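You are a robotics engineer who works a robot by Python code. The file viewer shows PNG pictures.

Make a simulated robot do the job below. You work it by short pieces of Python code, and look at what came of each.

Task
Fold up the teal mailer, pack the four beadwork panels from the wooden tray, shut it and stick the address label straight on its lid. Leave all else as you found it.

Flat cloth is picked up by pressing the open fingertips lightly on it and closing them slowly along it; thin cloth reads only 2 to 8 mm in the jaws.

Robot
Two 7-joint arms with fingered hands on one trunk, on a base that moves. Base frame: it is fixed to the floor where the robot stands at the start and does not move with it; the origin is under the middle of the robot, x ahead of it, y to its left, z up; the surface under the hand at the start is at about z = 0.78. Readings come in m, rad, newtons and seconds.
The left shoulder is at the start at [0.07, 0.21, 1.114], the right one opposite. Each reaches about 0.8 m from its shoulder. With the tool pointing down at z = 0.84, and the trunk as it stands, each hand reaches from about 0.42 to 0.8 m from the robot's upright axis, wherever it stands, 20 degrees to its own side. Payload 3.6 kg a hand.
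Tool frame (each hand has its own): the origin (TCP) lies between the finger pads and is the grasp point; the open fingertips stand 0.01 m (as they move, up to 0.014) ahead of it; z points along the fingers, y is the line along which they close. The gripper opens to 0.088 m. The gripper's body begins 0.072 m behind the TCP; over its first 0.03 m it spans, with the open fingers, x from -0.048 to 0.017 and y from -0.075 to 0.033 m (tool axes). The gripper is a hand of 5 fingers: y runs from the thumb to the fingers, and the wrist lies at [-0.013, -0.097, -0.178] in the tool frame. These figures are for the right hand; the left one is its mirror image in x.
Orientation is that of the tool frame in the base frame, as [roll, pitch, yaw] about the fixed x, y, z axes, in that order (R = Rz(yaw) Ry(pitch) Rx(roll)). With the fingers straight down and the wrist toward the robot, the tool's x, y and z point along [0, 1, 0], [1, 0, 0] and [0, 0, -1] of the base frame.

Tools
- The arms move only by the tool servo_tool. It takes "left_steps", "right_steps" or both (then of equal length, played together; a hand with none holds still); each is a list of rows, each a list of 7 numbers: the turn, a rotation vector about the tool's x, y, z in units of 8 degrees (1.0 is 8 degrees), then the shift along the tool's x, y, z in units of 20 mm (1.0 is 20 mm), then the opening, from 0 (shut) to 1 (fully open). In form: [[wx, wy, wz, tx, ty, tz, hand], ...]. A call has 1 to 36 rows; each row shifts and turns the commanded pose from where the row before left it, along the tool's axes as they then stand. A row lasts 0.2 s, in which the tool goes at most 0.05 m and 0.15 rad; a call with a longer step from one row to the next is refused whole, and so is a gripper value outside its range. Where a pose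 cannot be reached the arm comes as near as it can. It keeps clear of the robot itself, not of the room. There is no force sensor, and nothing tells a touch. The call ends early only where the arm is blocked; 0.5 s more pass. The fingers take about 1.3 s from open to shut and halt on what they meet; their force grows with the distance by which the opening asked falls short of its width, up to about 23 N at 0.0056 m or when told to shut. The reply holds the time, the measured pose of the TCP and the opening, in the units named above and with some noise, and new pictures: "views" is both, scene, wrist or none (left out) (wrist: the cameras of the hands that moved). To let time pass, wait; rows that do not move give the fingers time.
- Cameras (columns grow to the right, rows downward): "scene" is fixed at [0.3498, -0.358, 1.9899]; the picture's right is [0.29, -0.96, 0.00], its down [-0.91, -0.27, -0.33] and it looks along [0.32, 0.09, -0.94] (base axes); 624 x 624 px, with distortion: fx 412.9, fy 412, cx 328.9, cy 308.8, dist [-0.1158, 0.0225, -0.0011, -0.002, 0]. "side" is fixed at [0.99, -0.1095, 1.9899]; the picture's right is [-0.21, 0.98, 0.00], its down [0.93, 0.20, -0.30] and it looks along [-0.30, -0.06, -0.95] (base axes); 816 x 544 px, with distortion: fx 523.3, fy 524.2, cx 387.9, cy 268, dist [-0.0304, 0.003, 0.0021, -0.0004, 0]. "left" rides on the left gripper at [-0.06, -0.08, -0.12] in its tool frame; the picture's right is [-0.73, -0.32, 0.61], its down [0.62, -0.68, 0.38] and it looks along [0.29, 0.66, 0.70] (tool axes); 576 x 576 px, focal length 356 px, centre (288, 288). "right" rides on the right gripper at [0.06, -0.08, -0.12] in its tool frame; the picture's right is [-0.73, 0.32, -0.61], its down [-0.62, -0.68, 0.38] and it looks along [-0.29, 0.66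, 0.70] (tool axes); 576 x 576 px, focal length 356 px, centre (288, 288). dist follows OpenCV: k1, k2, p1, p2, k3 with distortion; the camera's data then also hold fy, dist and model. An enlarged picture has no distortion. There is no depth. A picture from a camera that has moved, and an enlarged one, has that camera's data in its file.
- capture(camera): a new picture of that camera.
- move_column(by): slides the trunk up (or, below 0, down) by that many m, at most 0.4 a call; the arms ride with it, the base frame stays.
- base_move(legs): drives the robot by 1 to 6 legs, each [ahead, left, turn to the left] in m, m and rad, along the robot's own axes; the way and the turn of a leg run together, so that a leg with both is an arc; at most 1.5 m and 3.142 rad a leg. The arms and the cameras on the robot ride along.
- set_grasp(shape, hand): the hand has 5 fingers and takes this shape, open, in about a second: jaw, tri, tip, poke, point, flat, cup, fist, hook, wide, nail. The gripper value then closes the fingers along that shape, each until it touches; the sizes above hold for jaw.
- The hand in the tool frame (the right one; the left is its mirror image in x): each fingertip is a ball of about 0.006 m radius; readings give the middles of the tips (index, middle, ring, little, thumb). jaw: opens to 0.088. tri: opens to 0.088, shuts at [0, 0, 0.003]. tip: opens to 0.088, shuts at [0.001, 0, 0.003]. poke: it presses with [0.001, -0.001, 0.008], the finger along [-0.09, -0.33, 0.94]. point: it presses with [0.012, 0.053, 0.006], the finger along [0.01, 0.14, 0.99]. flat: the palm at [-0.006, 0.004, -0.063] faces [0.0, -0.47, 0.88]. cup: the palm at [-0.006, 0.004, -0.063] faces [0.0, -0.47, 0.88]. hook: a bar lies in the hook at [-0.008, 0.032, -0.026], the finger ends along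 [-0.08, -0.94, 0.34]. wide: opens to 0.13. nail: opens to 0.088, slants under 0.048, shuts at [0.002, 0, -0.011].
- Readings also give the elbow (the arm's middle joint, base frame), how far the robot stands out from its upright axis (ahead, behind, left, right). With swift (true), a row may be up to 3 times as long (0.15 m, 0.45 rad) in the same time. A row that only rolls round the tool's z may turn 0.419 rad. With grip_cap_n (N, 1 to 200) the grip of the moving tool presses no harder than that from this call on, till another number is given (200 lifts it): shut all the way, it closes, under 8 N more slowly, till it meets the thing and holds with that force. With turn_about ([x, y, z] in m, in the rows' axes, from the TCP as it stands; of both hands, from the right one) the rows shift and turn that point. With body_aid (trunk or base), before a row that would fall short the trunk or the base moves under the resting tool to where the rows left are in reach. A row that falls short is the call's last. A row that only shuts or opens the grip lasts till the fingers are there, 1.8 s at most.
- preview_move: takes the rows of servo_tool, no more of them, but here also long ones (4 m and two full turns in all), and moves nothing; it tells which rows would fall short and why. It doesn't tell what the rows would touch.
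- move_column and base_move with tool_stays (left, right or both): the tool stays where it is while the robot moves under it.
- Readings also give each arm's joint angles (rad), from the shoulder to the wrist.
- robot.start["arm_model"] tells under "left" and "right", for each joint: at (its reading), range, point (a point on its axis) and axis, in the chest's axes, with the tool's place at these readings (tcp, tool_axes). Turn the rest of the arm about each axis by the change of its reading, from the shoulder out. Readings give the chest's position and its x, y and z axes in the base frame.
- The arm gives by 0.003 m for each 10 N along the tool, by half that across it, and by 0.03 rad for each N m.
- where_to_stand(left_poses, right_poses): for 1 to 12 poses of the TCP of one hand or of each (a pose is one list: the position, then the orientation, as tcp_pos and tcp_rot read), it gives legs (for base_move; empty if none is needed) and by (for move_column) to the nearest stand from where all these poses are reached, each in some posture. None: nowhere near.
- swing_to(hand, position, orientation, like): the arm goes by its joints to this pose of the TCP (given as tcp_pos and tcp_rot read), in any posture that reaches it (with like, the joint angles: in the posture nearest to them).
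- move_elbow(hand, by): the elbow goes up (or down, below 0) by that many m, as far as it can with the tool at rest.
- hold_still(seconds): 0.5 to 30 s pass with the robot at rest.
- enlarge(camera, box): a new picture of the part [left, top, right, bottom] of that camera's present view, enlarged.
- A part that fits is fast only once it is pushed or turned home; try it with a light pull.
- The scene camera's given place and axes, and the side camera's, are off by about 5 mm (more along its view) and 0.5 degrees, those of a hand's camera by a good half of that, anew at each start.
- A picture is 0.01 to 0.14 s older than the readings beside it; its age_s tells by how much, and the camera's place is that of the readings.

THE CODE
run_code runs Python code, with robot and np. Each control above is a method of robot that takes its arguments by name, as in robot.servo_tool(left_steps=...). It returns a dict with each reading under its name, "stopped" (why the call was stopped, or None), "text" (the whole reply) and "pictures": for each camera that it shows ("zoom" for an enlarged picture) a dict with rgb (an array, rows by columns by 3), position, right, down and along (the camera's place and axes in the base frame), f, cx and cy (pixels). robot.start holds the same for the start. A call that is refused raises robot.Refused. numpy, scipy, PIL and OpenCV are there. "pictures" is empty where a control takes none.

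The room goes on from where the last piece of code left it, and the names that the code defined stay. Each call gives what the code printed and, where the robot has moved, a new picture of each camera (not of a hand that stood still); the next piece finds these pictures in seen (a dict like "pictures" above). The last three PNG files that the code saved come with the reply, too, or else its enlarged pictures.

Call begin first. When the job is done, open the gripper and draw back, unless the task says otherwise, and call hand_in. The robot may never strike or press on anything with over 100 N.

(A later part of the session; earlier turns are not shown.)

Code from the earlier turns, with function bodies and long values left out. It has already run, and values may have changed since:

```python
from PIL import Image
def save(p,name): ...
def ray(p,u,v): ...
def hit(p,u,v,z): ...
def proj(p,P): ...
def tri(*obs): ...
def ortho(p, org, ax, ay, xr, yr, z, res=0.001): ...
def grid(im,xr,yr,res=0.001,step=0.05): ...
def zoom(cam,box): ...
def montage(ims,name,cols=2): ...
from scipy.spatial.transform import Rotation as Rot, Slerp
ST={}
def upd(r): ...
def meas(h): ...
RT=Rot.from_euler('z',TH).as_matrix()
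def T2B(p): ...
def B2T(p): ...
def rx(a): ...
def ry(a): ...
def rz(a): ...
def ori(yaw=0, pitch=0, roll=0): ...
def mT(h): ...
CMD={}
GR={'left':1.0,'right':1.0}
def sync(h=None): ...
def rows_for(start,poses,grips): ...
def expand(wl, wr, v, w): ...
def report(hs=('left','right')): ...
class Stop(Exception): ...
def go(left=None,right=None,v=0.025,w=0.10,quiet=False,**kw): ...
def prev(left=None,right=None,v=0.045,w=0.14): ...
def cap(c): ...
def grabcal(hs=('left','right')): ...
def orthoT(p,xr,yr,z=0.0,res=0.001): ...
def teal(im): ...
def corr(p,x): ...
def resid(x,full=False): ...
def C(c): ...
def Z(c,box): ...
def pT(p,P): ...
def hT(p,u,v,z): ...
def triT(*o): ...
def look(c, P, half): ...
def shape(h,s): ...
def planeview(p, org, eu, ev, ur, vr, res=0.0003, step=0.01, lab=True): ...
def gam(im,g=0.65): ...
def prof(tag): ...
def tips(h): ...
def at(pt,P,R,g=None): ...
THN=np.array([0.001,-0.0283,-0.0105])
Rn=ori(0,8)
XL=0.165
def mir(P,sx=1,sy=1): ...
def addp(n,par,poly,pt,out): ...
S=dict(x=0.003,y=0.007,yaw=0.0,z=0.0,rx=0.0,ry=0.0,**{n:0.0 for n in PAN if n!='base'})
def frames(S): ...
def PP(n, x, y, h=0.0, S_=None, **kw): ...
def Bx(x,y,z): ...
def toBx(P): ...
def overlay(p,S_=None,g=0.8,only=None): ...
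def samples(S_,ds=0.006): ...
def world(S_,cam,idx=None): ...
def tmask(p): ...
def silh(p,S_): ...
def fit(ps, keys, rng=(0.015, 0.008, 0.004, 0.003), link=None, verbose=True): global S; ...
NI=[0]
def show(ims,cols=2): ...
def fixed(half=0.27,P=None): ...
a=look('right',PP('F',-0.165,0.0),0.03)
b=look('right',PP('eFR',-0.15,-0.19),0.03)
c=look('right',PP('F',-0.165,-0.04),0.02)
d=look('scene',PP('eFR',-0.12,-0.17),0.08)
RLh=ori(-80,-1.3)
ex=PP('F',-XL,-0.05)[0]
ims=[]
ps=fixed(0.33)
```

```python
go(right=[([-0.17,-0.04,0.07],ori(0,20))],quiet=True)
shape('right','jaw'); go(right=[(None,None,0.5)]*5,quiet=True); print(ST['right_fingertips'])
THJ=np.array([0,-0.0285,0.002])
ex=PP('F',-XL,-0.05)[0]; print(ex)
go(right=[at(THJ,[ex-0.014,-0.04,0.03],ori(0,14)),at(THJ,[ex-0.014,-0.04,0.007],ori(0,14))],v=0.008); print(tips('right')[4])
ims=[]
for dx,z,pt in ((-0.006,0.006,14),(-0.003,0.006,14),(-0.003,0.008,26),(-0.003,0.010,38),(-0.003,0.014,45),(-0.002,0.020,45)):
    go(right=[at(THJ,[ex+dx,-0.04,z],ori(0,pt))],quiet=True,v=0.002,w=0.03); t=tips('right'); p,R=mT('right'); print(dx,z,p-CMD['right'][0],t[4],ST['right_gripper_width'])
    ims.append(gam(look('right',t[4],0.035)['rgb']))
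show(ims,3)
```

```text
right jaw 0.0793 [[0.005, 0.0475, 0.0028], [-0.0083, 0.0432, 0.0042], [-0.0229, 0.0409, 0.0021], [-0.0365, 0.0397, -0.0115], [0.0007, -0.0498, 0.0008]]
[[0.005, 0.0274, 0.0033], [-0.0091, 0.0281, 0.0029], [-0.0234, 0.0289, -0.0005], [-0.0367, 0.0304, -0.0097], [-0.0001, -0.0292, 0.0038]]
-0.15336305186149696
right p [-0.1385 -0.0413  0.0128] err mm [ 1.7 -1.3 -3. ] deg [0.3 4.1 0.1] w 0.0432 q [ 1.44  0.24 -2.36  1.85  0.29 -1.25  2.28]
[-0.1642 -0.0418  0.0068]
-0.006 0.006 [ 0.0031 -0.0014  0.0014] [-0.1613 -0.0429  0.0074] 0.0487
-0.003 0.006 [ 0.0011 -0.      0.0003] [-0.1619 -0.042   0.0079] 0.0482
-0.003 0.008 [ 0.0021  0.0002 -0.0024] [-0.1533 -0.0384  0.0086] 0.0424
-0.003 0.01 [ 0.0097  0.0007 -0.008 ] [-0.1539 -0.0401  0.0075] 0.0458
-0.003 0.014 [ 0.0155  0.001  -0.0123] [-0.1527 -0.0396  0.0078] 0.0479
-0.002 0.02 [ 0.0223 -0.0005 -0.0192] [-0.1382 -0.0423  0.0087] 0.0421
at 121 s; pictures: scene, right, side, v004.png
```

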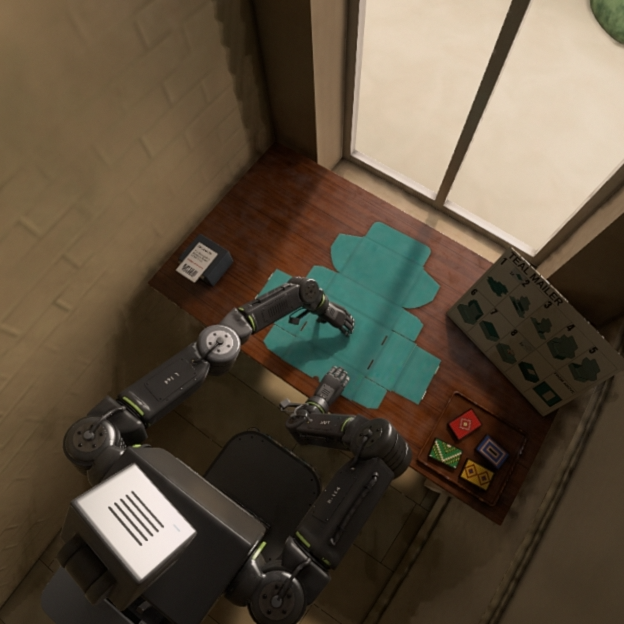

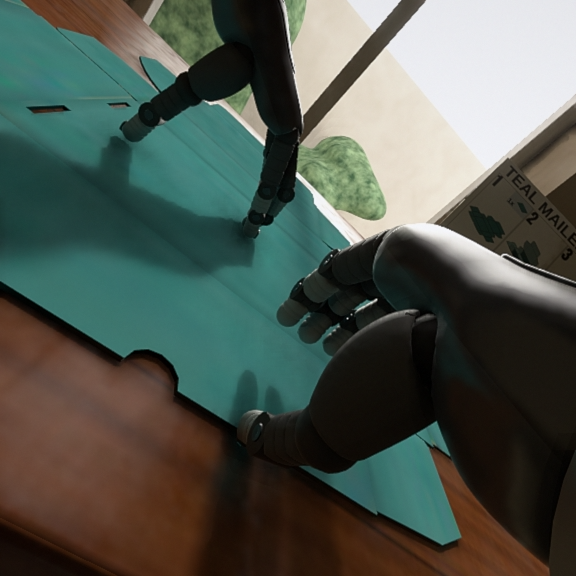

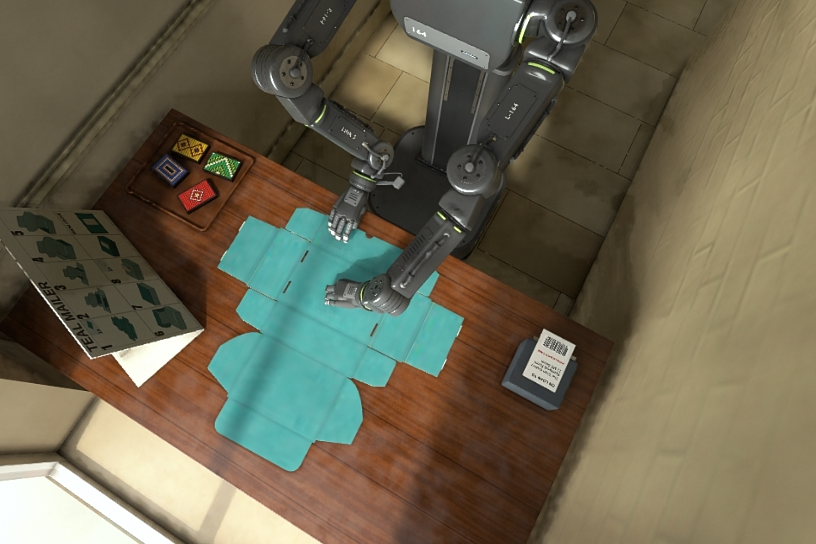

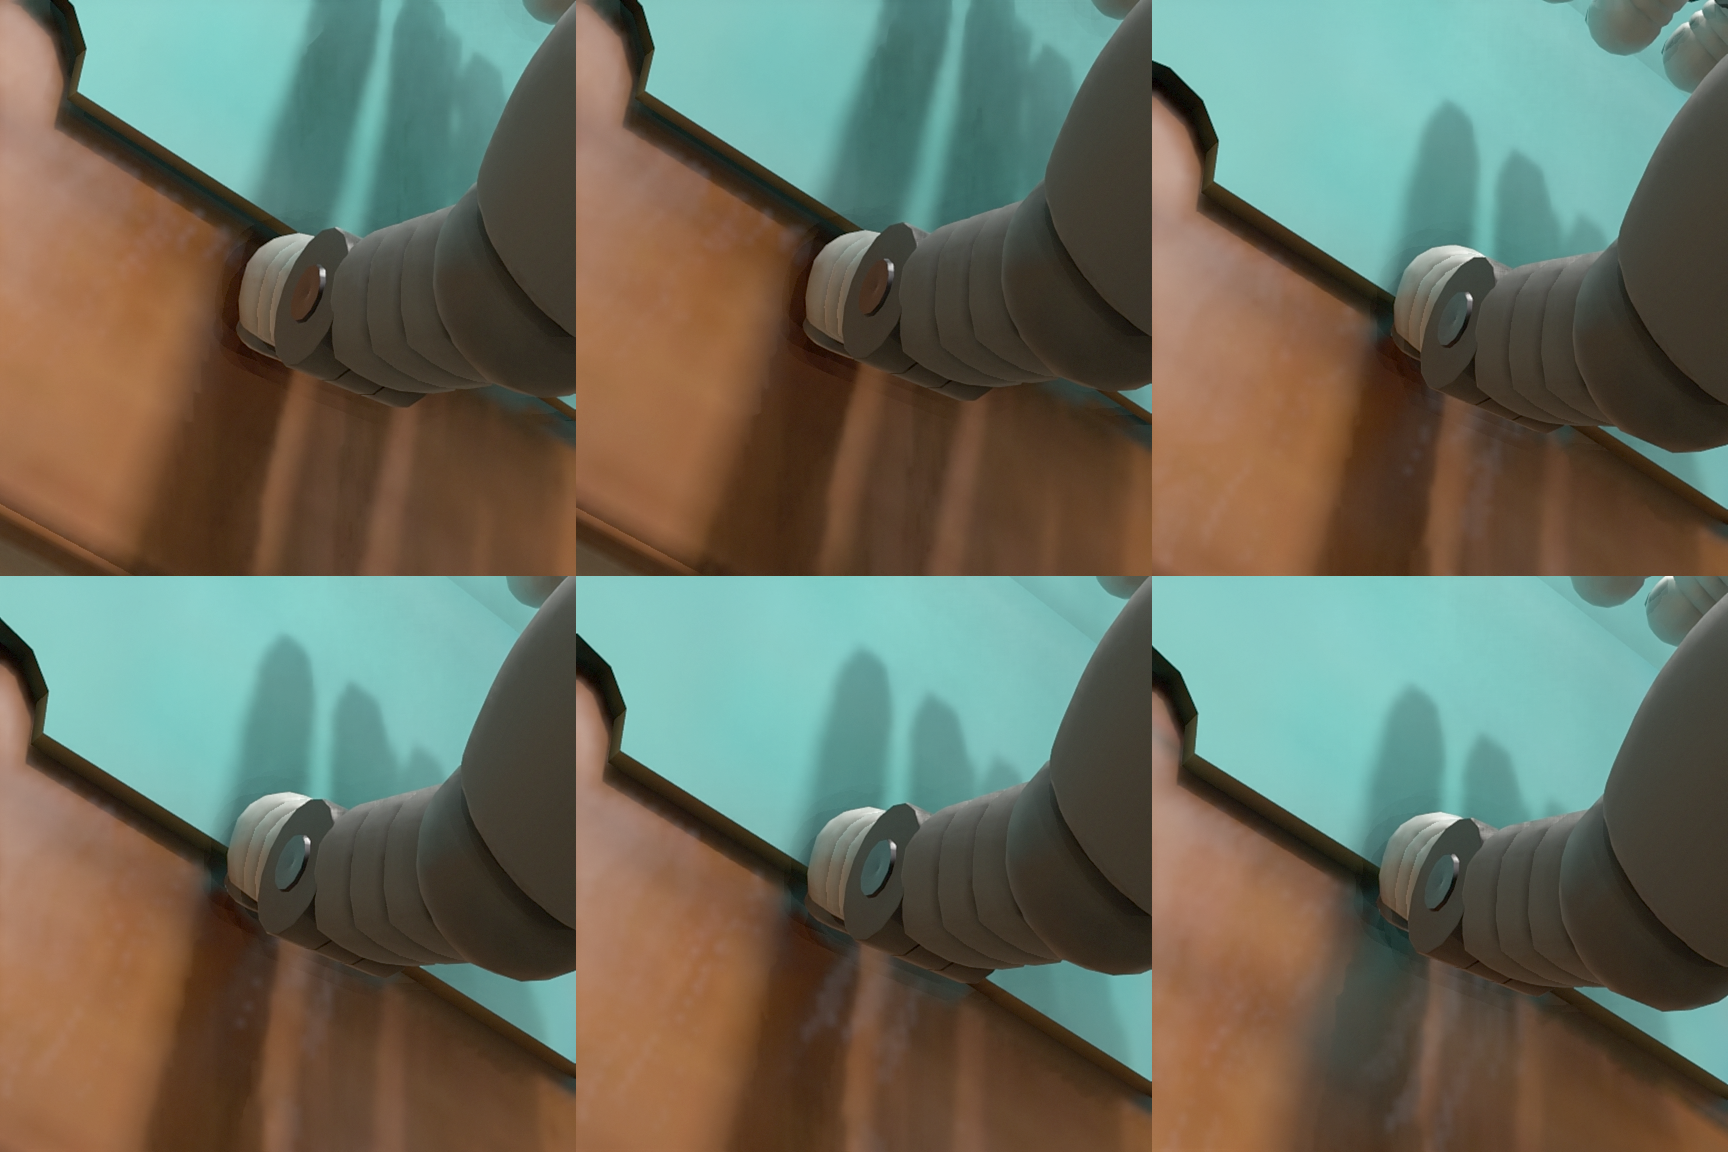

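```python
print(ST['text']); print(ST['stopped']); report()
```

```text
taken
None
left p [0.0191 0.0443 0.0112] err mm [-0.9 -0.7  3.2] deg [-1.1 -0.6 -0.2] w 0.0823 q [ 1.17  0.   -1.75  0.24  2.37 -0.97 -1.51]
right p [-0.1143 -0.0405  0.0224] err mm [ 22.3  -0.5 -19.2] deg [ 0.4 20.8  1.7] w 0.0421 q [ 1.46  0.12 -2.53  1.81  0.1  -1.41  2.51]
at 121 s; pictures: none, as the robot has not moved
```

```python
r=prev(right=([-0.15,-0.05,0.08],ori(0,10)))
STD=('time','left_','right_','trunk travel','robot x','stands out','chest','left joints allow','right joints allow')
def extra(r): return [l for l in r['text'].split('\n') if l.strip() and not l.startswith(STD)]
def upd(r):
    for k,v in r.items():
        if k=='pictures' or (k=='text' and v=='taken'): continue
        ST[k]=v
    return r
def go(left=None,right=None,v=0.025,w=0.10,quiet=False,tol=(0.012,5),**kw):
    if isinstance(left,tuple): left=[left]
    if isinstance(right,tuple): right=[right]
    out=expand(left,right,v,w); n=len(next(iter(out.values())))
    for i in range(0,n,36):
        a={h+'_steps':rows_for(CMD[h],[(x[0],x[1]) for x in out[h][i:i+36]],[x[2] for x in out[h][i:i+36]]) for h in out}
        r=upd(robot.servo_tool(**a,**kw))
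        for h in out:
            x=out[h][min(i+36,n)-1]; CMD[h]=(x[0],x[1]); GR[h]=x[2]
        ex=extra(r); bad=False
        for h in out:
            p,R=mT(h)
            if np.linalg.norm(p-CMD[h][0])>tol[0] or np.degrees(Rot.from_matrix(R@CMD[h][1].T).magnitude())>tol[1]: bad=True
        if ex: print('NOTE',ex)
        if r['stopped'] or bad:
            print('STOPPED:',r['stopped']); report(out.keys()); raise Stop()
    if not quiet: report(out.keys())
    return r
print(CMD['right'][0],mT('right')[0])
```

```text
every row is in reach
right fingertips at the last pose, as now bent (base frame): [[0.579, -0.315, 0.832], [0.577, -0.329, 0.832], [0.574, -0.343, 0.834], [0.573, -0.356, 0.844], [0.527, -0.307, 0.842]]
[-0.1366 -0.04    0.0416] [-0.1143 -0.0405  0.0224]
at 121 s; pictures: scene, side
```

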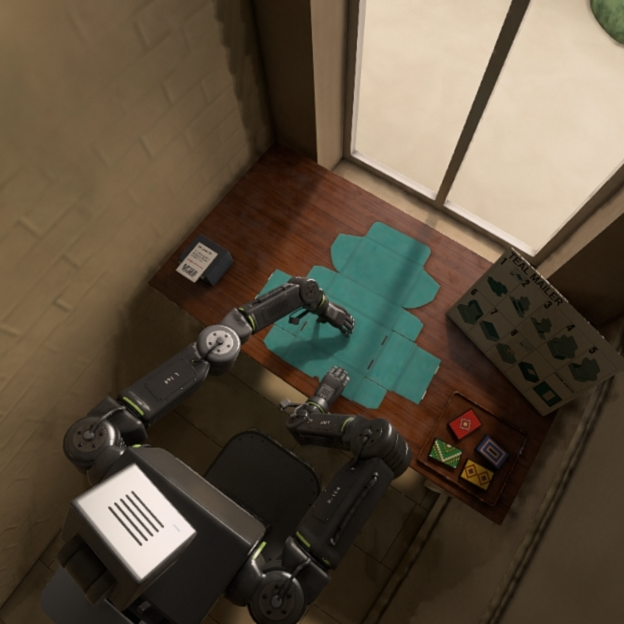

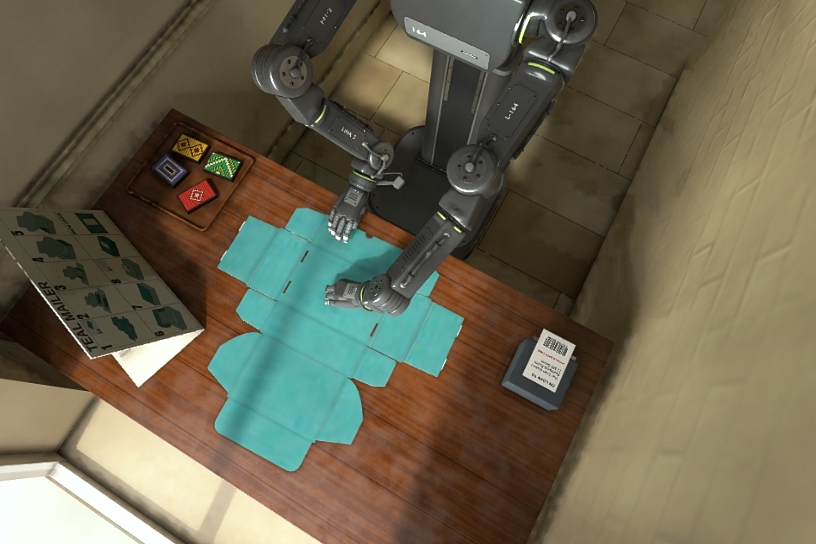

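```python
sync('right')
p,R=CMD['right']
go(right=[(p+[-0.005,0,0.03],),([-0.12,-0.10,0.10],ori(0,5))],left=[([0.02,0.045,0.04],),([-0.03,0.10,0.10],ori(-60,0))])
AM=robot.start['arm_model']
def fk(h,q,allj=False):
    m=AM[h]; R=np.eye(3); t=np.zeros(3); pts=[]; axs=[]
    for i in range(7):
        a=np.array(m['axis'][i]); a=a/np.linalg.norm(a); c=np.array(m['point'][i])
        pts.append(R@c+t); axs.append(R@a)
        th=q[i]-m['at'][i]; K=np.array([[0,-a[2],a[1]],[a[2],0,-a[0]],[-a[1],a[0],0]]); Ri=np.eye(3)+np.sin(th)*K+(1-np.cos(th))*K@K
        t=t+R@(c-Ri@c); R=R@Ri
    p=R@np.array(m['tcp'])+t; Rt=R@np.array(m['tool_axes']).T
    return (p,Rt,np.array(pts),np.array(axs)) if allj else (p,Rt)
def chestT(): return B2T(ST['chest position']),RT.T@np.array(ST['chest axes']).T
cp,cR=chestT(); print(cp)
for h in AM:
    p,R=fk(h,ST[h+'_joint angles']); print(cp+cR@p-mT(h)[0],np.degrees(Rot.from_matrix(cR@R@mT(h)[1].T).as_rotvec()))
def ik(h,p,R,ch=None,q0=None,iters=120):
    cp,cR=ch or chestT(); pc=cR.T@(np.asarray(p)-cp); Rc=cR.T@R
    rg=np.array(AM[h]['range']); q=np.array(ST[h+'_joint angles'] if q0 is None else q0,float); mid=rg.mean(1); hw=(rg[:,1]-rg[:,0])/2
    for it in range(iters):
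        pp,RR,pts,axs=fk(h,q,True); e=np.concatenate([pc-pp,0.2*Rot.from_matrix(Rc@RR.T).as_rotvec()])
        J=np.concatenate([np.cross(axs,pp-pts).T,0.2*axs.T]); Jp=J.T@np.linalg.inv(J@J.T+1e-4*np.eye(6))
        u=(q-mid)/hw; g=-0.15*u**7*(it<iters-15)
        dq=Jp@e+(np.eye(7)-np.linalg.pinv(J)@J)@g; dq*=min(1,0.3/(np.abs(dq).max()+1e-9)); q=np.clip(q+dq,rg[:,0],rg[:,1])
        if it>25 and np.abs(dq).max()<2e-3: break
    pp,RR,pts,axs=fk(h,q,True)
    err=np.linalg.norm(pc-pp)+0.2*Rot.from_matrix(Rc@RR.T).magnitude()
    return q,err,np.minimum(q-rg[:,0],rg[:,1]-q).min(),cp+cR@pts[3]
def reach(h,p,R,ch=None):
    best=None
    for q0 in (None,[1.3,0.6,-1.6,1.6,1.2,-0.8,0.3],[0.6,0.3,-0.6,1.6,0.5,0.5,0.0]):
        r=ik(h,p,R,ch,q0)
        if best is None or (r[1]>0.002,-r[2])<(best[1]>0.002,-best[2]): best=r
        if r[1]<0.002 and r[2]>0.15: break
    return best
for dz in (0,-0.1,-0.2):
  for pit in (0,20,45,70):
    q,e,m,el=reach('right',[-0.14,-0.04,0.03],ori(0,pit),(cp+[0,0,dz],cR)); print(dz,pit,np.round(q,2),round(e,3),round(m,2),el)
```

```text
left p [-0.031   0.0996  0.0963] err mm [-1.  -0.4 -3.7] deg [-0.1 -0.1 -0.4] w 0.0826 q [ 1.57  0.56 -2.17  1.42  2.04 -0.36 -0.53]
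right p [-0.1208 -0.1016  0.0965] err mm [-0.8 -1.6 -3.5] deg [ 0.3 -0.5 -0.3] w 0.0436 q [ 1.64  0.49 -2.34  2.04  0.4  -1.13  2.11]
[-0.5969  0.0009  0.4552]
[-0.0028  0.001   0.0029] [-0.0368 -0.1386 -0.0274]
[-0.001   0.0012  0.001 ] [-0.0486 -0.1157  0.0517]
0 0 [ 1.16  0.44 -1.92  1.81  0.36 -1.25  1.79] 0.0 0.16 [-0.2692 -0.3162  0.3306]
0 20 [ 0.2   0.36 -0.99  1.84 -0.52 -1.16  1.18] 0.0 0.26 [-0.4555 -0.2951  0.1688]
0 45 [ 0.02  0.3  -0.94  1.67 -1.31 -0.92  1.64] 0.0 0.49 [-0.5085 -0.2775  0.1556]
0 70 [ 0.06  0.21 -1.    1.26 -1.98 -1.16  2.25] 0.0 0.25 [-0.4957 -0.2484  0.1516]
-0.1 0 [ 1.59  0.41 -2.1   2.04  0.65 -1.26  1.94] 0.0 0.16 [-0.2389 -0.3101  0.3467]
-0.1 20 [-0.07 -0.03 -0.54  2.12 -0.53 -1.18  0.47] 0.0 0.23 [-0.5262 -0.1843  0.0482]
-0.1 45 [-0.04  0.28 -0.83  2.02 -1.07 -0.95  1.2 ] 0.0 0.47 [-0.5222 -0.2744  0.0542]
-0.1 70 [ 0.01  0.32 -0.95  1.73 -1.8  -1.02  1.88] 0.0 0.39 [-0.5108 -0.2833  0.0568]
-0.2 0 [ 1.93  0.41 -2.11  2.15  0.96 -1.21  1.92] 0.0 0.21 [-0.253  -0.3108  0.3445]
-0.2 20 [ 2.    0.24 -2.32  2.29  0.57 -1.41  2.37] 0.0 0.0 [-0.2463 -0.2612  0.364 ]
-0.2 45 [-0.05  0.12 -0.71  2.28 -0.85 -1.02  0.72] 0.0 0.23 [-0.5239 -0.2264 -0.0523]
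-0.2 70 [ 0.01  0.33 -0.89  2.07 -1.55 -0.93  1.49] 0.0 0.44 [-0.5102 -0.287  -0.0422]
at 124 s; pictures: scene, right, left, side
```

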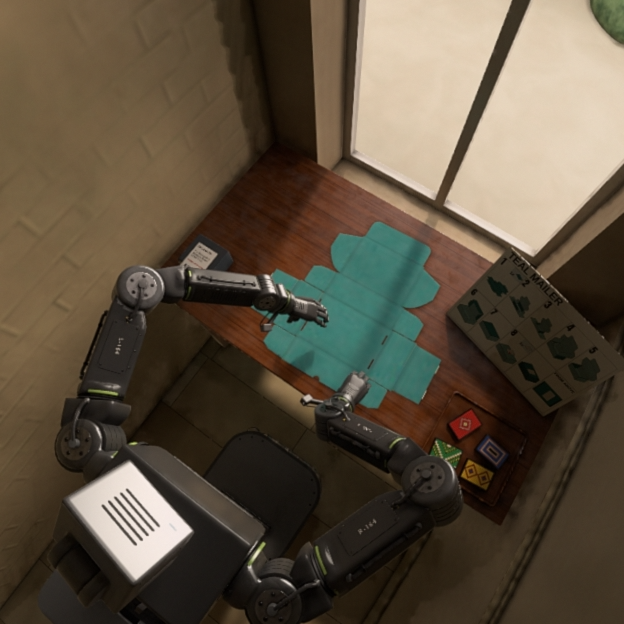

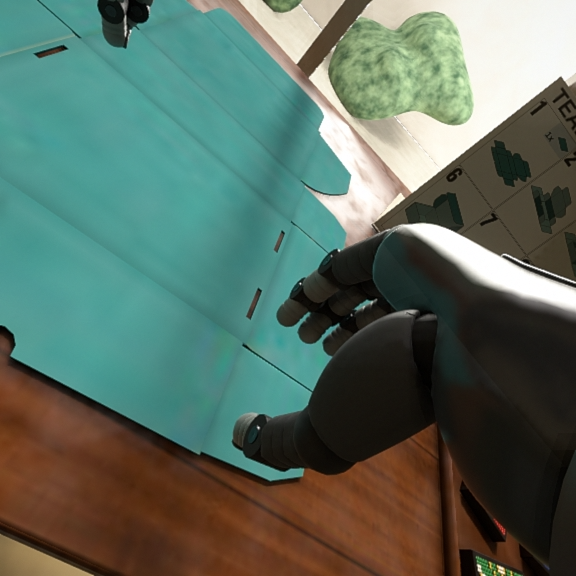

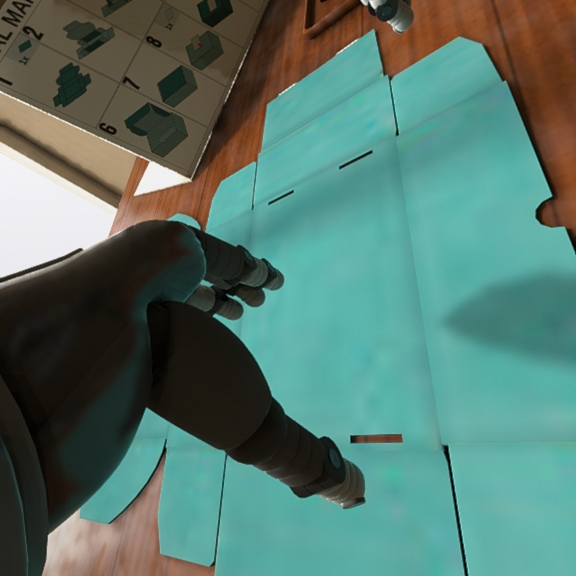

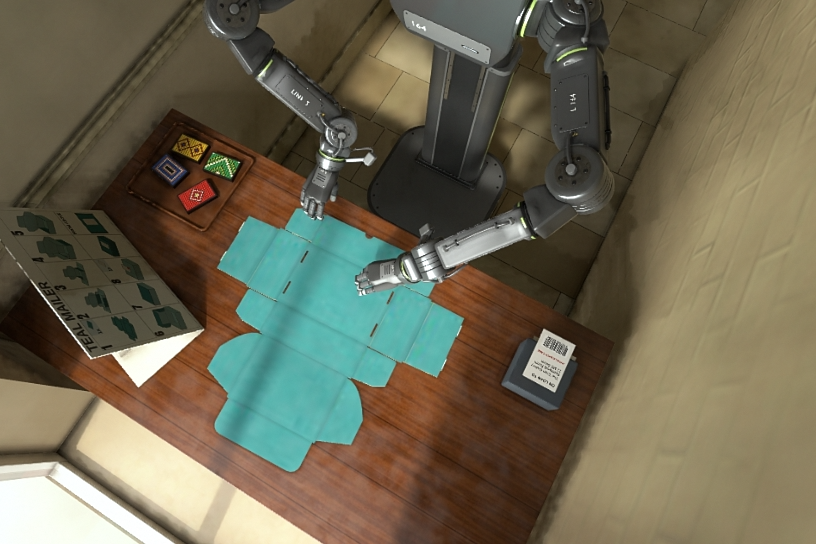

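```python
S.update(x=0.025,y=0.008,yaw=3.5,F=0)
ps=fixed(0.33); fit(ps,['x','y','yaw'],rng=(0.02,0.012,0.006,0.003))
def base(ahead=0,left=0,turn=0,**kw):
    r=upd(robot.base_move(legs=[[ahead,left,turn]],**kw)); print(extra(r),r['stopped'],'chest',chestT()[0]); 
    if not kw: sync()
def col(by,**kw):
    r=upd(robot.move_column(by=by,**kw)); print(extra(r),r['stopped'],'chest',chestT()[0])
    if not kw: sync()
base(-0.06,0.03); col(-0.04)
def BO(yaw=0,pitch=0,roll=0): return rz(S['yaw'])@ori(yaw,pitch,roll)
L=(Bx(-0.02,0.085,0.04),BO(-25,-1.3),1.0); Rr=(Bx(-0.02,-0.085,0.04),BO(25,-1.3),1.0)
for h,w in (('left',L),('right',Rr)): print(reach(h,*w[:2]))
go(left=[([-0.05,0.14,0.10],ori(-30,0),1.0),L],right=[([-0.05,-0.12,0.10],ori(25,0),1.0),Rr])
```

```text
{'x': 0.0252, 'y': 0.0095, 'yaw': 3.1} n 612 med mm 0.50
[] None chest [-0.6571  0.0318  0.4552]
[] None chest [-0.6583  0.0307  0.4138]
(array([ 1.2095,  0.2966, -1.5739,  0.983 ,  1.0366, -0.7179,  0.5084]), np.float64(2.0731544347274734e-09), np.float64(0.6957747015290415), array([-0.3082,  0.3022,  0.3069]))
(array([ 1.1904,  0.3576, -1.5082,  0.9174,  1.2432, -0.679 ,  0.1381]), np.float64(8.202459928786533e-07), np.float64(0.7347220525135604), array([-0.3147, -0.2603,  0.305 ]))
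left p [0.0021 0.0931 0.0408] err mm [ 1.4 -0.2  0.8] deg [-0.1 -0.  -0. ] w 0.0826 q [ 1.48  0.24 -2.14  1.02  1.36 -0.47  0.72]
right p [ 0.0113 -0.0753  0.0401] err mm [1.5 1.2 0.1] deg [0.  0.2 0.1] w 0.0859 q [ 1.44  0.33 -2.06  0.96  1.63 -0.45  0.24]
at 130 s; pictures: scene, right, left, side, 239_zoom.png, 241_zoom.png
```

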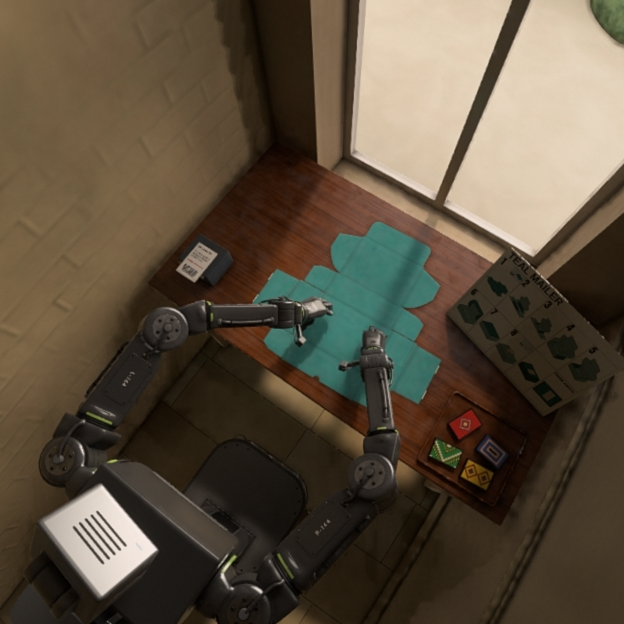

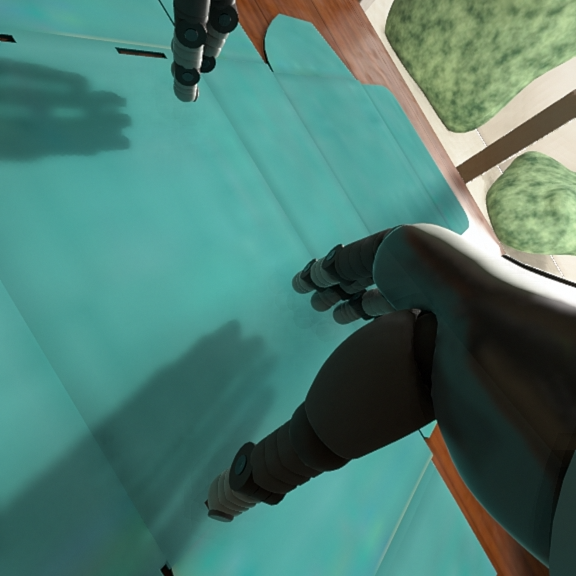

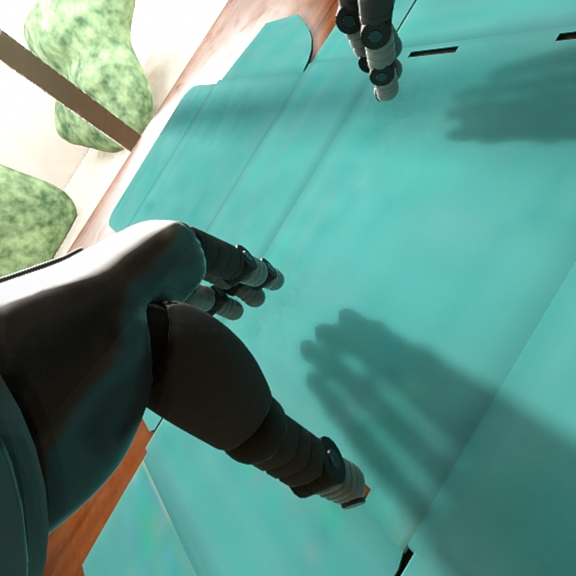

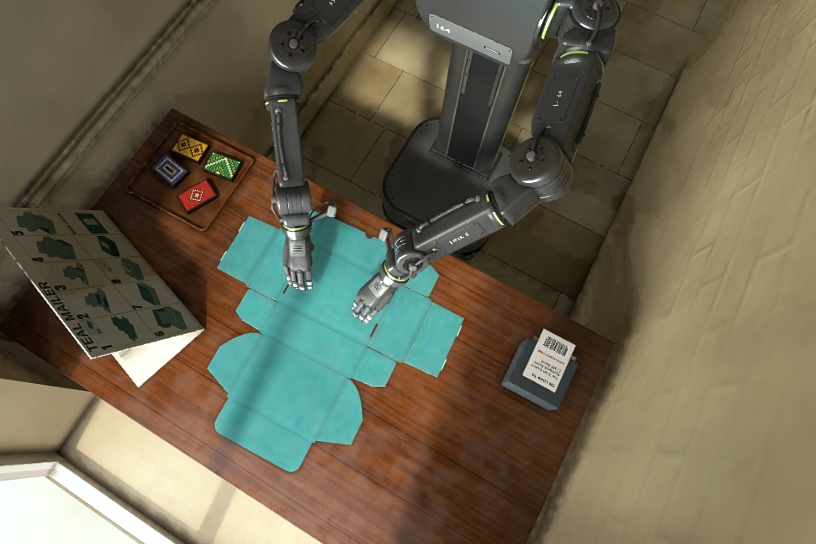

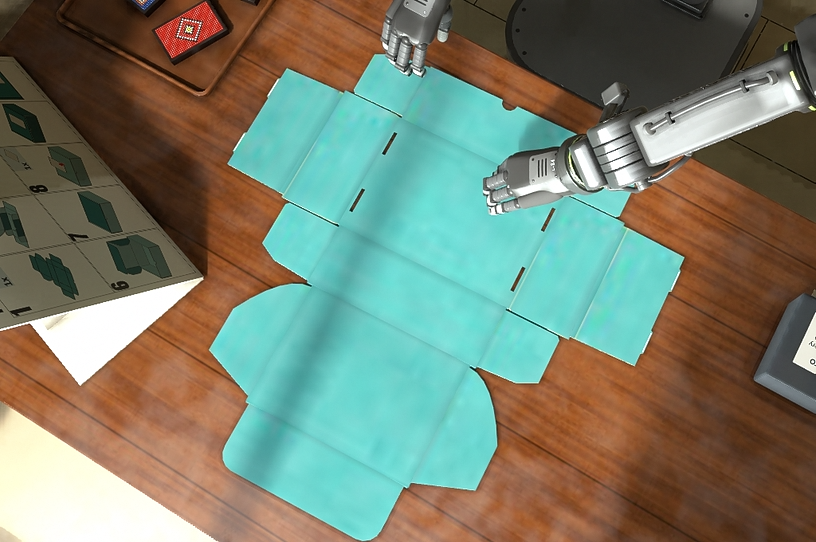

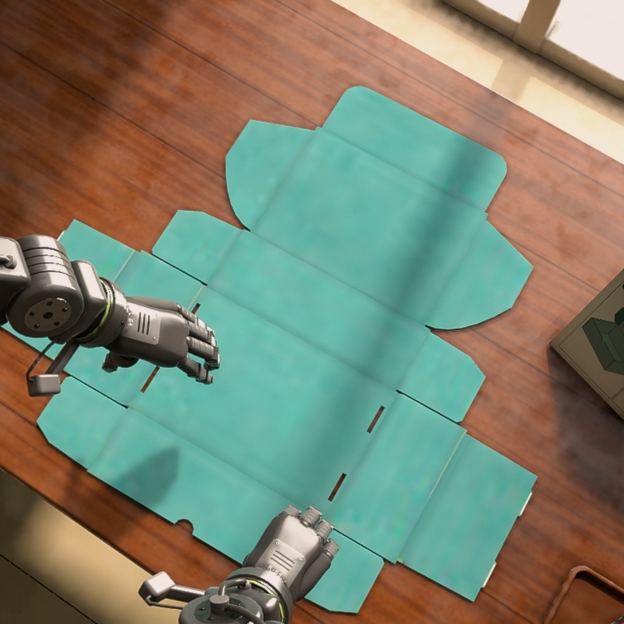

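```python
def drag(tx,ty,tyaw,hs=('left','right'),v=0.008):
    c0=np.array([S['x'],S['y'],0]); c1=np.array([tx,ty,0]); wp={h:[] for h in hs}
    n=max(1,int(abs(tyaw-S['yaw'])/5)+1)
    for k in range(1,n+1):
        D=rz((tyaw-S['yaw'])*k/n)
        for h in hs: wp[h].append((c0+(c1-c0)*k/n+D@(CMD[h][0]-c0),D@CMD[h][1]))
    go(**wp,v=v,w=0.04); S.update(x=tx,y=ty,yaw=tyaw)
def dz(h,d): return (CMD[h][0]+[0,0,d],)
go(left=[(Bx(-0.02,0.085,0.018),),(Bx(-0.02,0.085,0.009),)],right=[(Bx(-0.02,-0.085,0.018),),(Bx(-0.02,-0.085,0.009),)],v=0.006)
drag(-0.068,0.035,0)
ps=fixed(0.33); fit(ps,['x','y','yaw'],rng=(0.03,0.02,0.01,0.005,0.003)); show([overlay(p) for p in ps])
```

```text
left p [0.0015 0.0925 0.0141] err mm [ 0.9 -0.8  5.1] deg [-0.2 -0.8  0. ] w 0.0814 q [ 1.36  0.21 -2.07  0.9   1.31 -0.44  0.66]
right p [ 0.01   -0.0748  0.014 ] err mm [0.2 1.6 5. ] deg [ 0.3 -0.4 -0.1] w 0.0856 q [ 1.34  0.28 -2.02  0.83  1.66 -0.42  0.14]
left p [-0.0864  0.1194  0.0131] err mm [ 1.6 -0.6  4.1] deg [-0.5 -1.   0.2] w 0.0818 q [ 1.4   0.5  -2.07  1.48  0.73 -0.56  1.16]
right p [-0.0857 -0.0489  0.0136] err mm [2.3 1.1 4.6] deg [ 0.2 -0.6 -0.3] w 0.0858 q [ 1.39  0.48 -2.04  1.47  0.75 -0.58  1.14]
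{'x': -0.0676, 'y': 0.0022, 'yaw': 6.3} n 46 med mm 1.68
at 135 s; pictures: scene, right, left, side, v005.png
```

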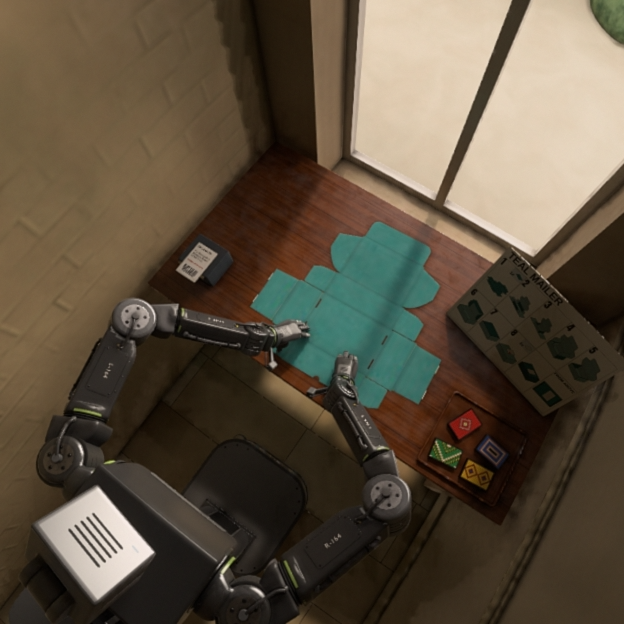

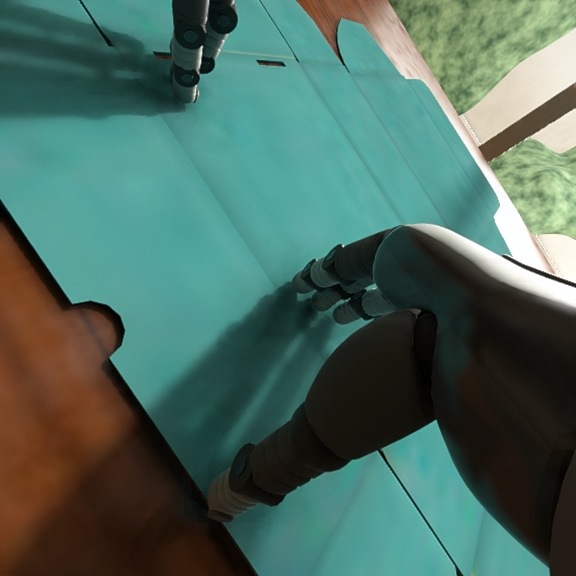

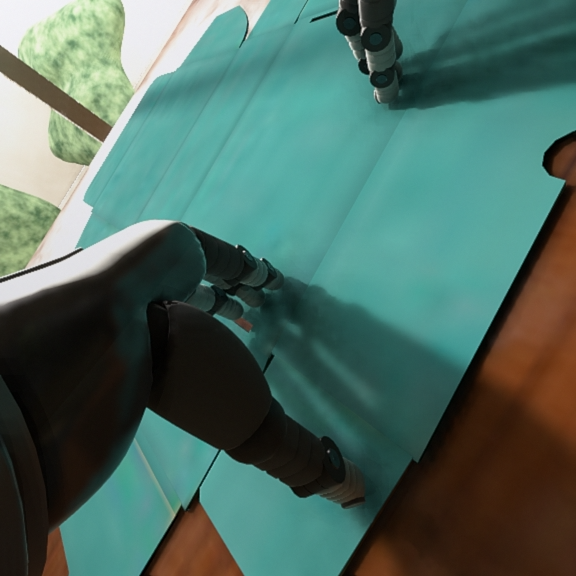

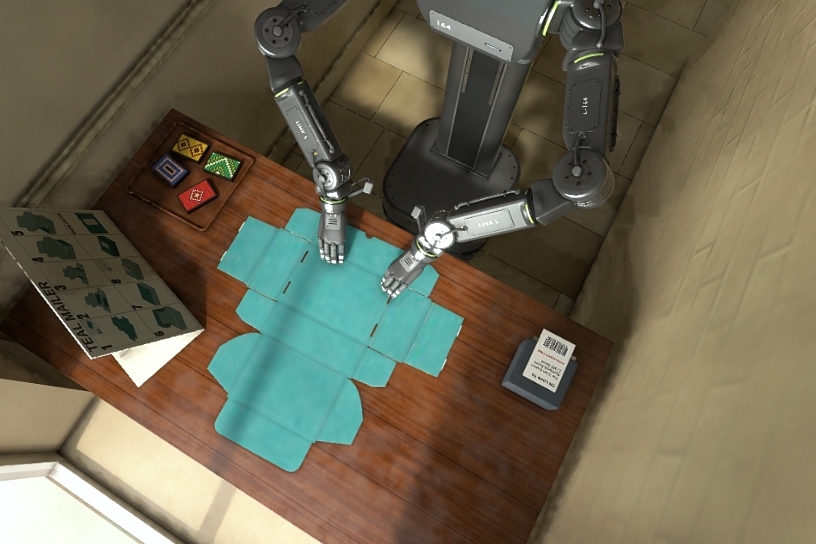

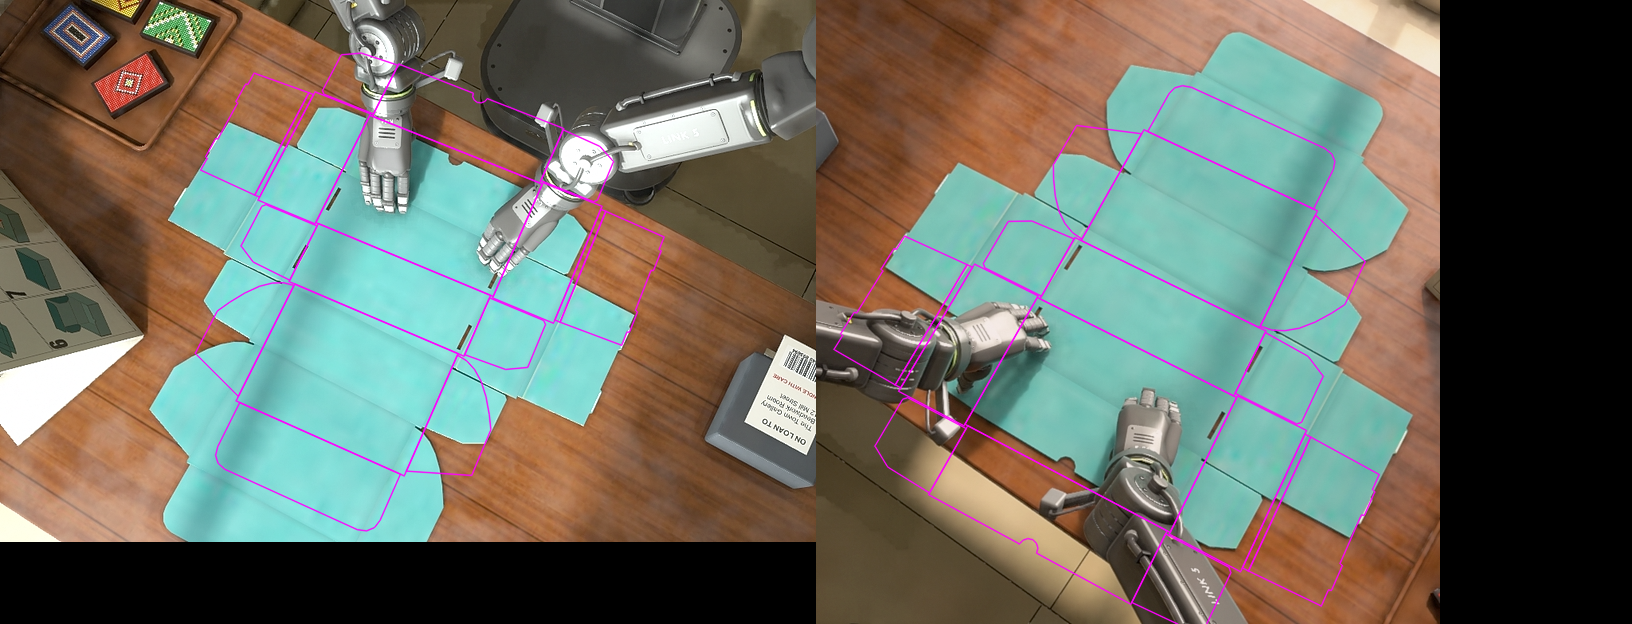

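```python
go(left=[dz('left',0.05)],right=[dz('right',0.05)],quiet=True)
S.update(x=0.0252,y=0.0095,yaw=3.1); ps=fixed(0.33); fit(ps,['x','y','yaw'])
MID={'right':np.array([-0.009,0.05,0.003]),'left':np.array([0.009,0.05,0.003])}
Rp=BO(0,-12)
for h,sy in (('left',1),('right',-1)): print(reach(h,*at(MID[h],Bx(0.093,sy*0.25,0.007),Rp)[:2]))
go(left=[at(MID['left'],Bx(0.093,0.25,0.05),Rp)],right=[at(MID['right'],Bx(0.093,-0.25,0.05),Rp)])
go(left=[at(MID['left'],Bx(0.093,0.25,0.016),Rp)],right=[at(MID['right'],Bx(0.093,-0.25,0.016),Rp)],v=0.01)
for h in ('left','right'): print(toBx(tips(h)))
```

```text
{'x': 0.0252, 'y': 0.0094, 'yaw': 3.1} n 601 med mm 0.51
(array([ 1.2709,  0.2378, -1.7883,  0.4227,  1.572 , -0.7538,  0.3332]), np.float64(0.027255360468862067), np.float64(0.3877831778709846), array([-0.2993,  0.2865,  0.3141]))
(array([ 1.0987,  0.2535, -0.8898,  0.4449,  0.8281, -0.8923,  0.0569]), np.float64(0.058411108090555), np.float64(0.41002399785172355), array([-0.3119, -0.2337,  0.2889]))
NOTE ['right hand out of reach, approached as far as the arm can: row 9 (row 9: the arm is stretched; short by 0.021 m and 0.035 rad)']
STOPPED: None
left p [0.0439 0.2406 0.0622] err mm [-12.9 -11.9  -1.1] deg [-0.4 -0.8 -2.8] w 0.0822 q [ 1.4   0.29 -1.92  0.58  1.66 -0.79  0.38]
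right p [ 0.0547 -0.1961  0.0643] err mm [-28.2  32.7   1. ] deg [ 0.4 -1.8  4.1] w 0.0858 q [ 1.32  0.13 -1.72  0.14  1.8  -0.84 -0.15]
Traceback (most recent call last):
  File "code27", line 7, in <module>
    go(left=[at(MID['left'],Bx(0.093,0.25,0.05),Rp)],right=[at(MID['right'],Bx(0.093,-0.25,0.05),Rp)])
    ~~^^^^^^^^^^^^^^^^^^^^^^^^^^^^^^^^^^^^^^^^^^^^^^^^^^^^^^^^^^^^^^^^^^^^^^^^^^^^^^^^^^^^^^^^^^^^^^^^
  File "code23", line 25, in go
    print('STOPPED:',r['stopped']); report(out.keys()); raise Stop()
                                                        ^^^^^^^^^^^^
Stop
at 139 s; pictures: scene, right, left, side, 255_zoom.png, 257_zoom.png
```

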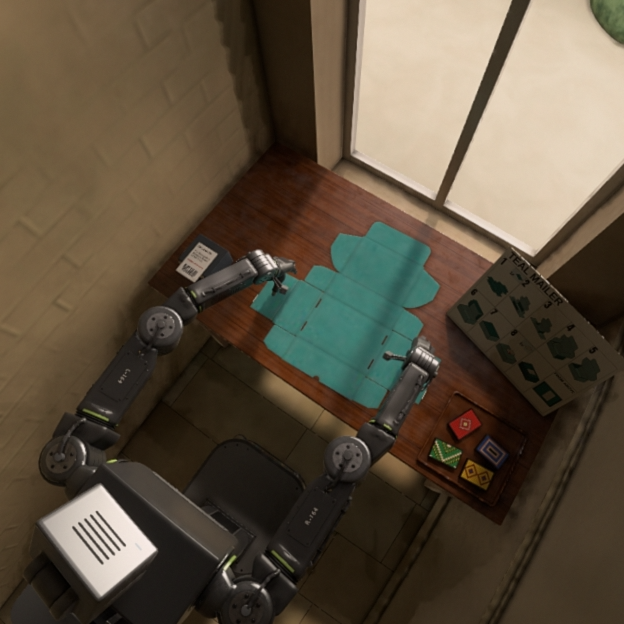

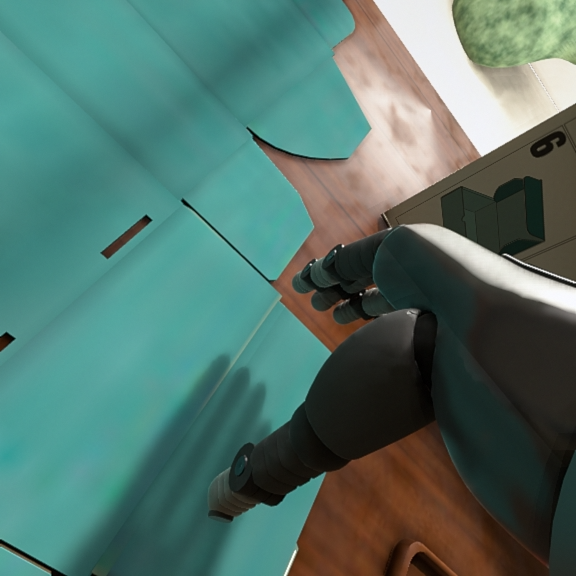

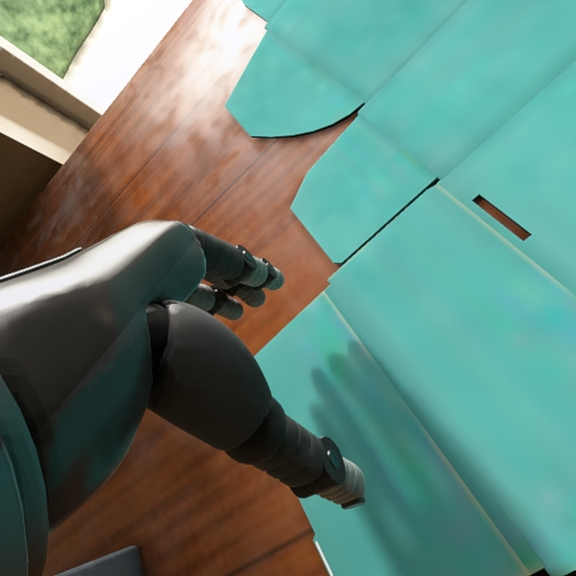

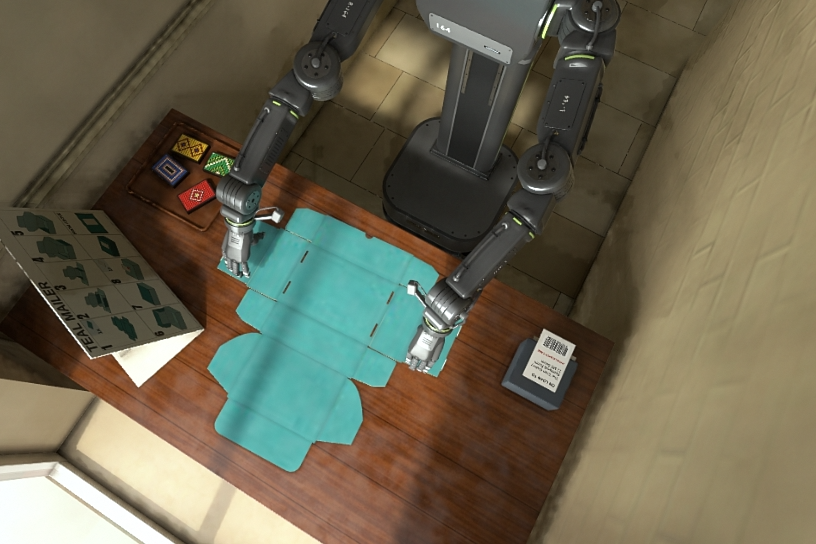

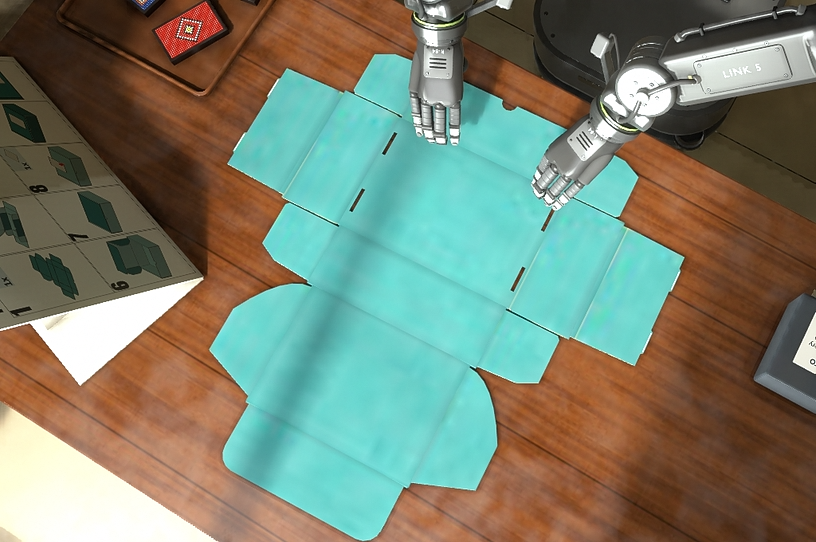

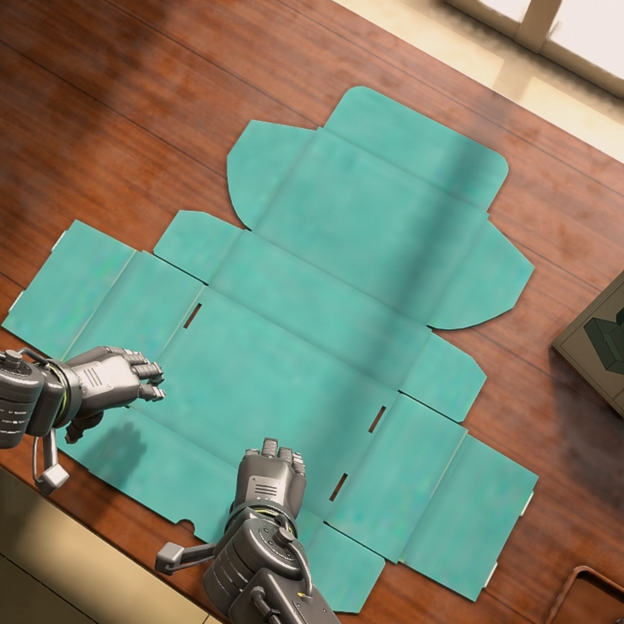

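```python
_go=go
def go(left=None,right=None,chk=True,**kw):
    if isinstance(left,tuple): left=[left]
    if isinstance(right,tuple): right=[right]
    if chk:
        out=expand(left,right,0.045,0.14)
        if len(next(iter(out.values())))>36: out=expand(left,right,9,9)
        if len(next(iter(out.values())))<=36:
            a={h+'_steps':rows_for(CMD[h],[(x[0],x[1]) for x in out[h]],[x[2] for x in out[h]]) for h in out}
            t=robot.preview_move(**a)['text']
            if not t.startswith('every row is in reach'):
                print('PREVIEW:',[l for l in t.split('\n') if 'fingertips at' not in l]); raise Stop()
    return _go(left=left,right=right,**kw)
def tiny(): NI[0]+=1; Image.new('RGB',(28,28)).save('t%03d.png'%NI[0])
sync(); base(0.10,-0.02)
Rp=BO(0,-10)
for h,sy in (('left',1),('right',-1)): print(reach(h,*at(MID[h],Bx(0.093,sy*0.25,0.007),Rp)[:2]))
go(left=[at(MID['left'],Bx(0.093,0.25,0.05),Rp)],right=[at(MID['right'],Bx(0.093,-0.25,0.05),Rp)])
sync()
go(left=[at(MID['left'],Bx(0.093,0.25,0.016),Rp)],right=[at(MID['right'],Bx(0.093,-0.25,0.016),Rp)],v=0.01)
for h in ('left','right'): print(toBx(tips(h)))
```

```text
[] None chest [-0.5573  0.0109  0.4097]
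(array([ 1.1936,  0.6775, -1.5958,  1.2306,  1.0065, -0.8755,  0.8329]), np.float64(8.057455880380745e-07), np.float64(0.5382219669813876), array([-0.2504,  0.3903,  0.3139]))
(array([ 1.3231,  0.571 , -1.8292,  1.0353,  1.2919, -0.7149,  0.6152]), np.float64(3.5933198196981825e-08), np.float64(0.6987849947867988), array([-0.2276, -0.3421,  0.3353]))
left p [0.0559 0.2519 0.0602] err mm [-0.5 -0.6 -1.4] deg [ 0.1 -0.1 -0.1] w 0.0822 q [ 1.62  0.66 -2.16  1.36  1.28 -0.72  1.  ]
right p [ 0.0809 -0.2261  0.0613] err mm [-1.5  2.7 -0.3] deg [ 0.2  0.1 -0.2] w 0.0858 q [ 1.53  0.62 -2.02  1.2   1.4  -0.72  0.7 ]
left p [0.0556 0.2527 0.0298] err mm [-0.9  0.3  2.2] deg [ 0.1  0.  -0.1] w 0.0822 q [ 1.53  0.62 -2.16  1.28  1.25 -0.65  1.01]
right p [ 0.0817 -0.2303  0.0272] err mm [-0.7 -1.5 -0.4] deg [-0.  -0.2 -0.1] w 0.0858 q [ 1.44  0.57 -2.02  1.09  1.39 -0.65  0.68]
[[ 0.0916  0.2352  0.0196]
 [ 0.092   0.2503  0.0178]
 [ 0.0925  0.2643  0.0214]
 [ 0.0938  0.2777  0.0368]
 [-0.007   0.2418  0.037 ]]
[[ 0.0914 -0.2373  0.0174]
 [ 0.0921 -0.2512  0.0165]
 [ 0.0921 -0.2659  0.0188]
 [ 0.0933 -0.2779  0.0351]
 [-0.0072 -0.2418  0.0352]]
at 144 s; pictures: scene, right, left, side
```

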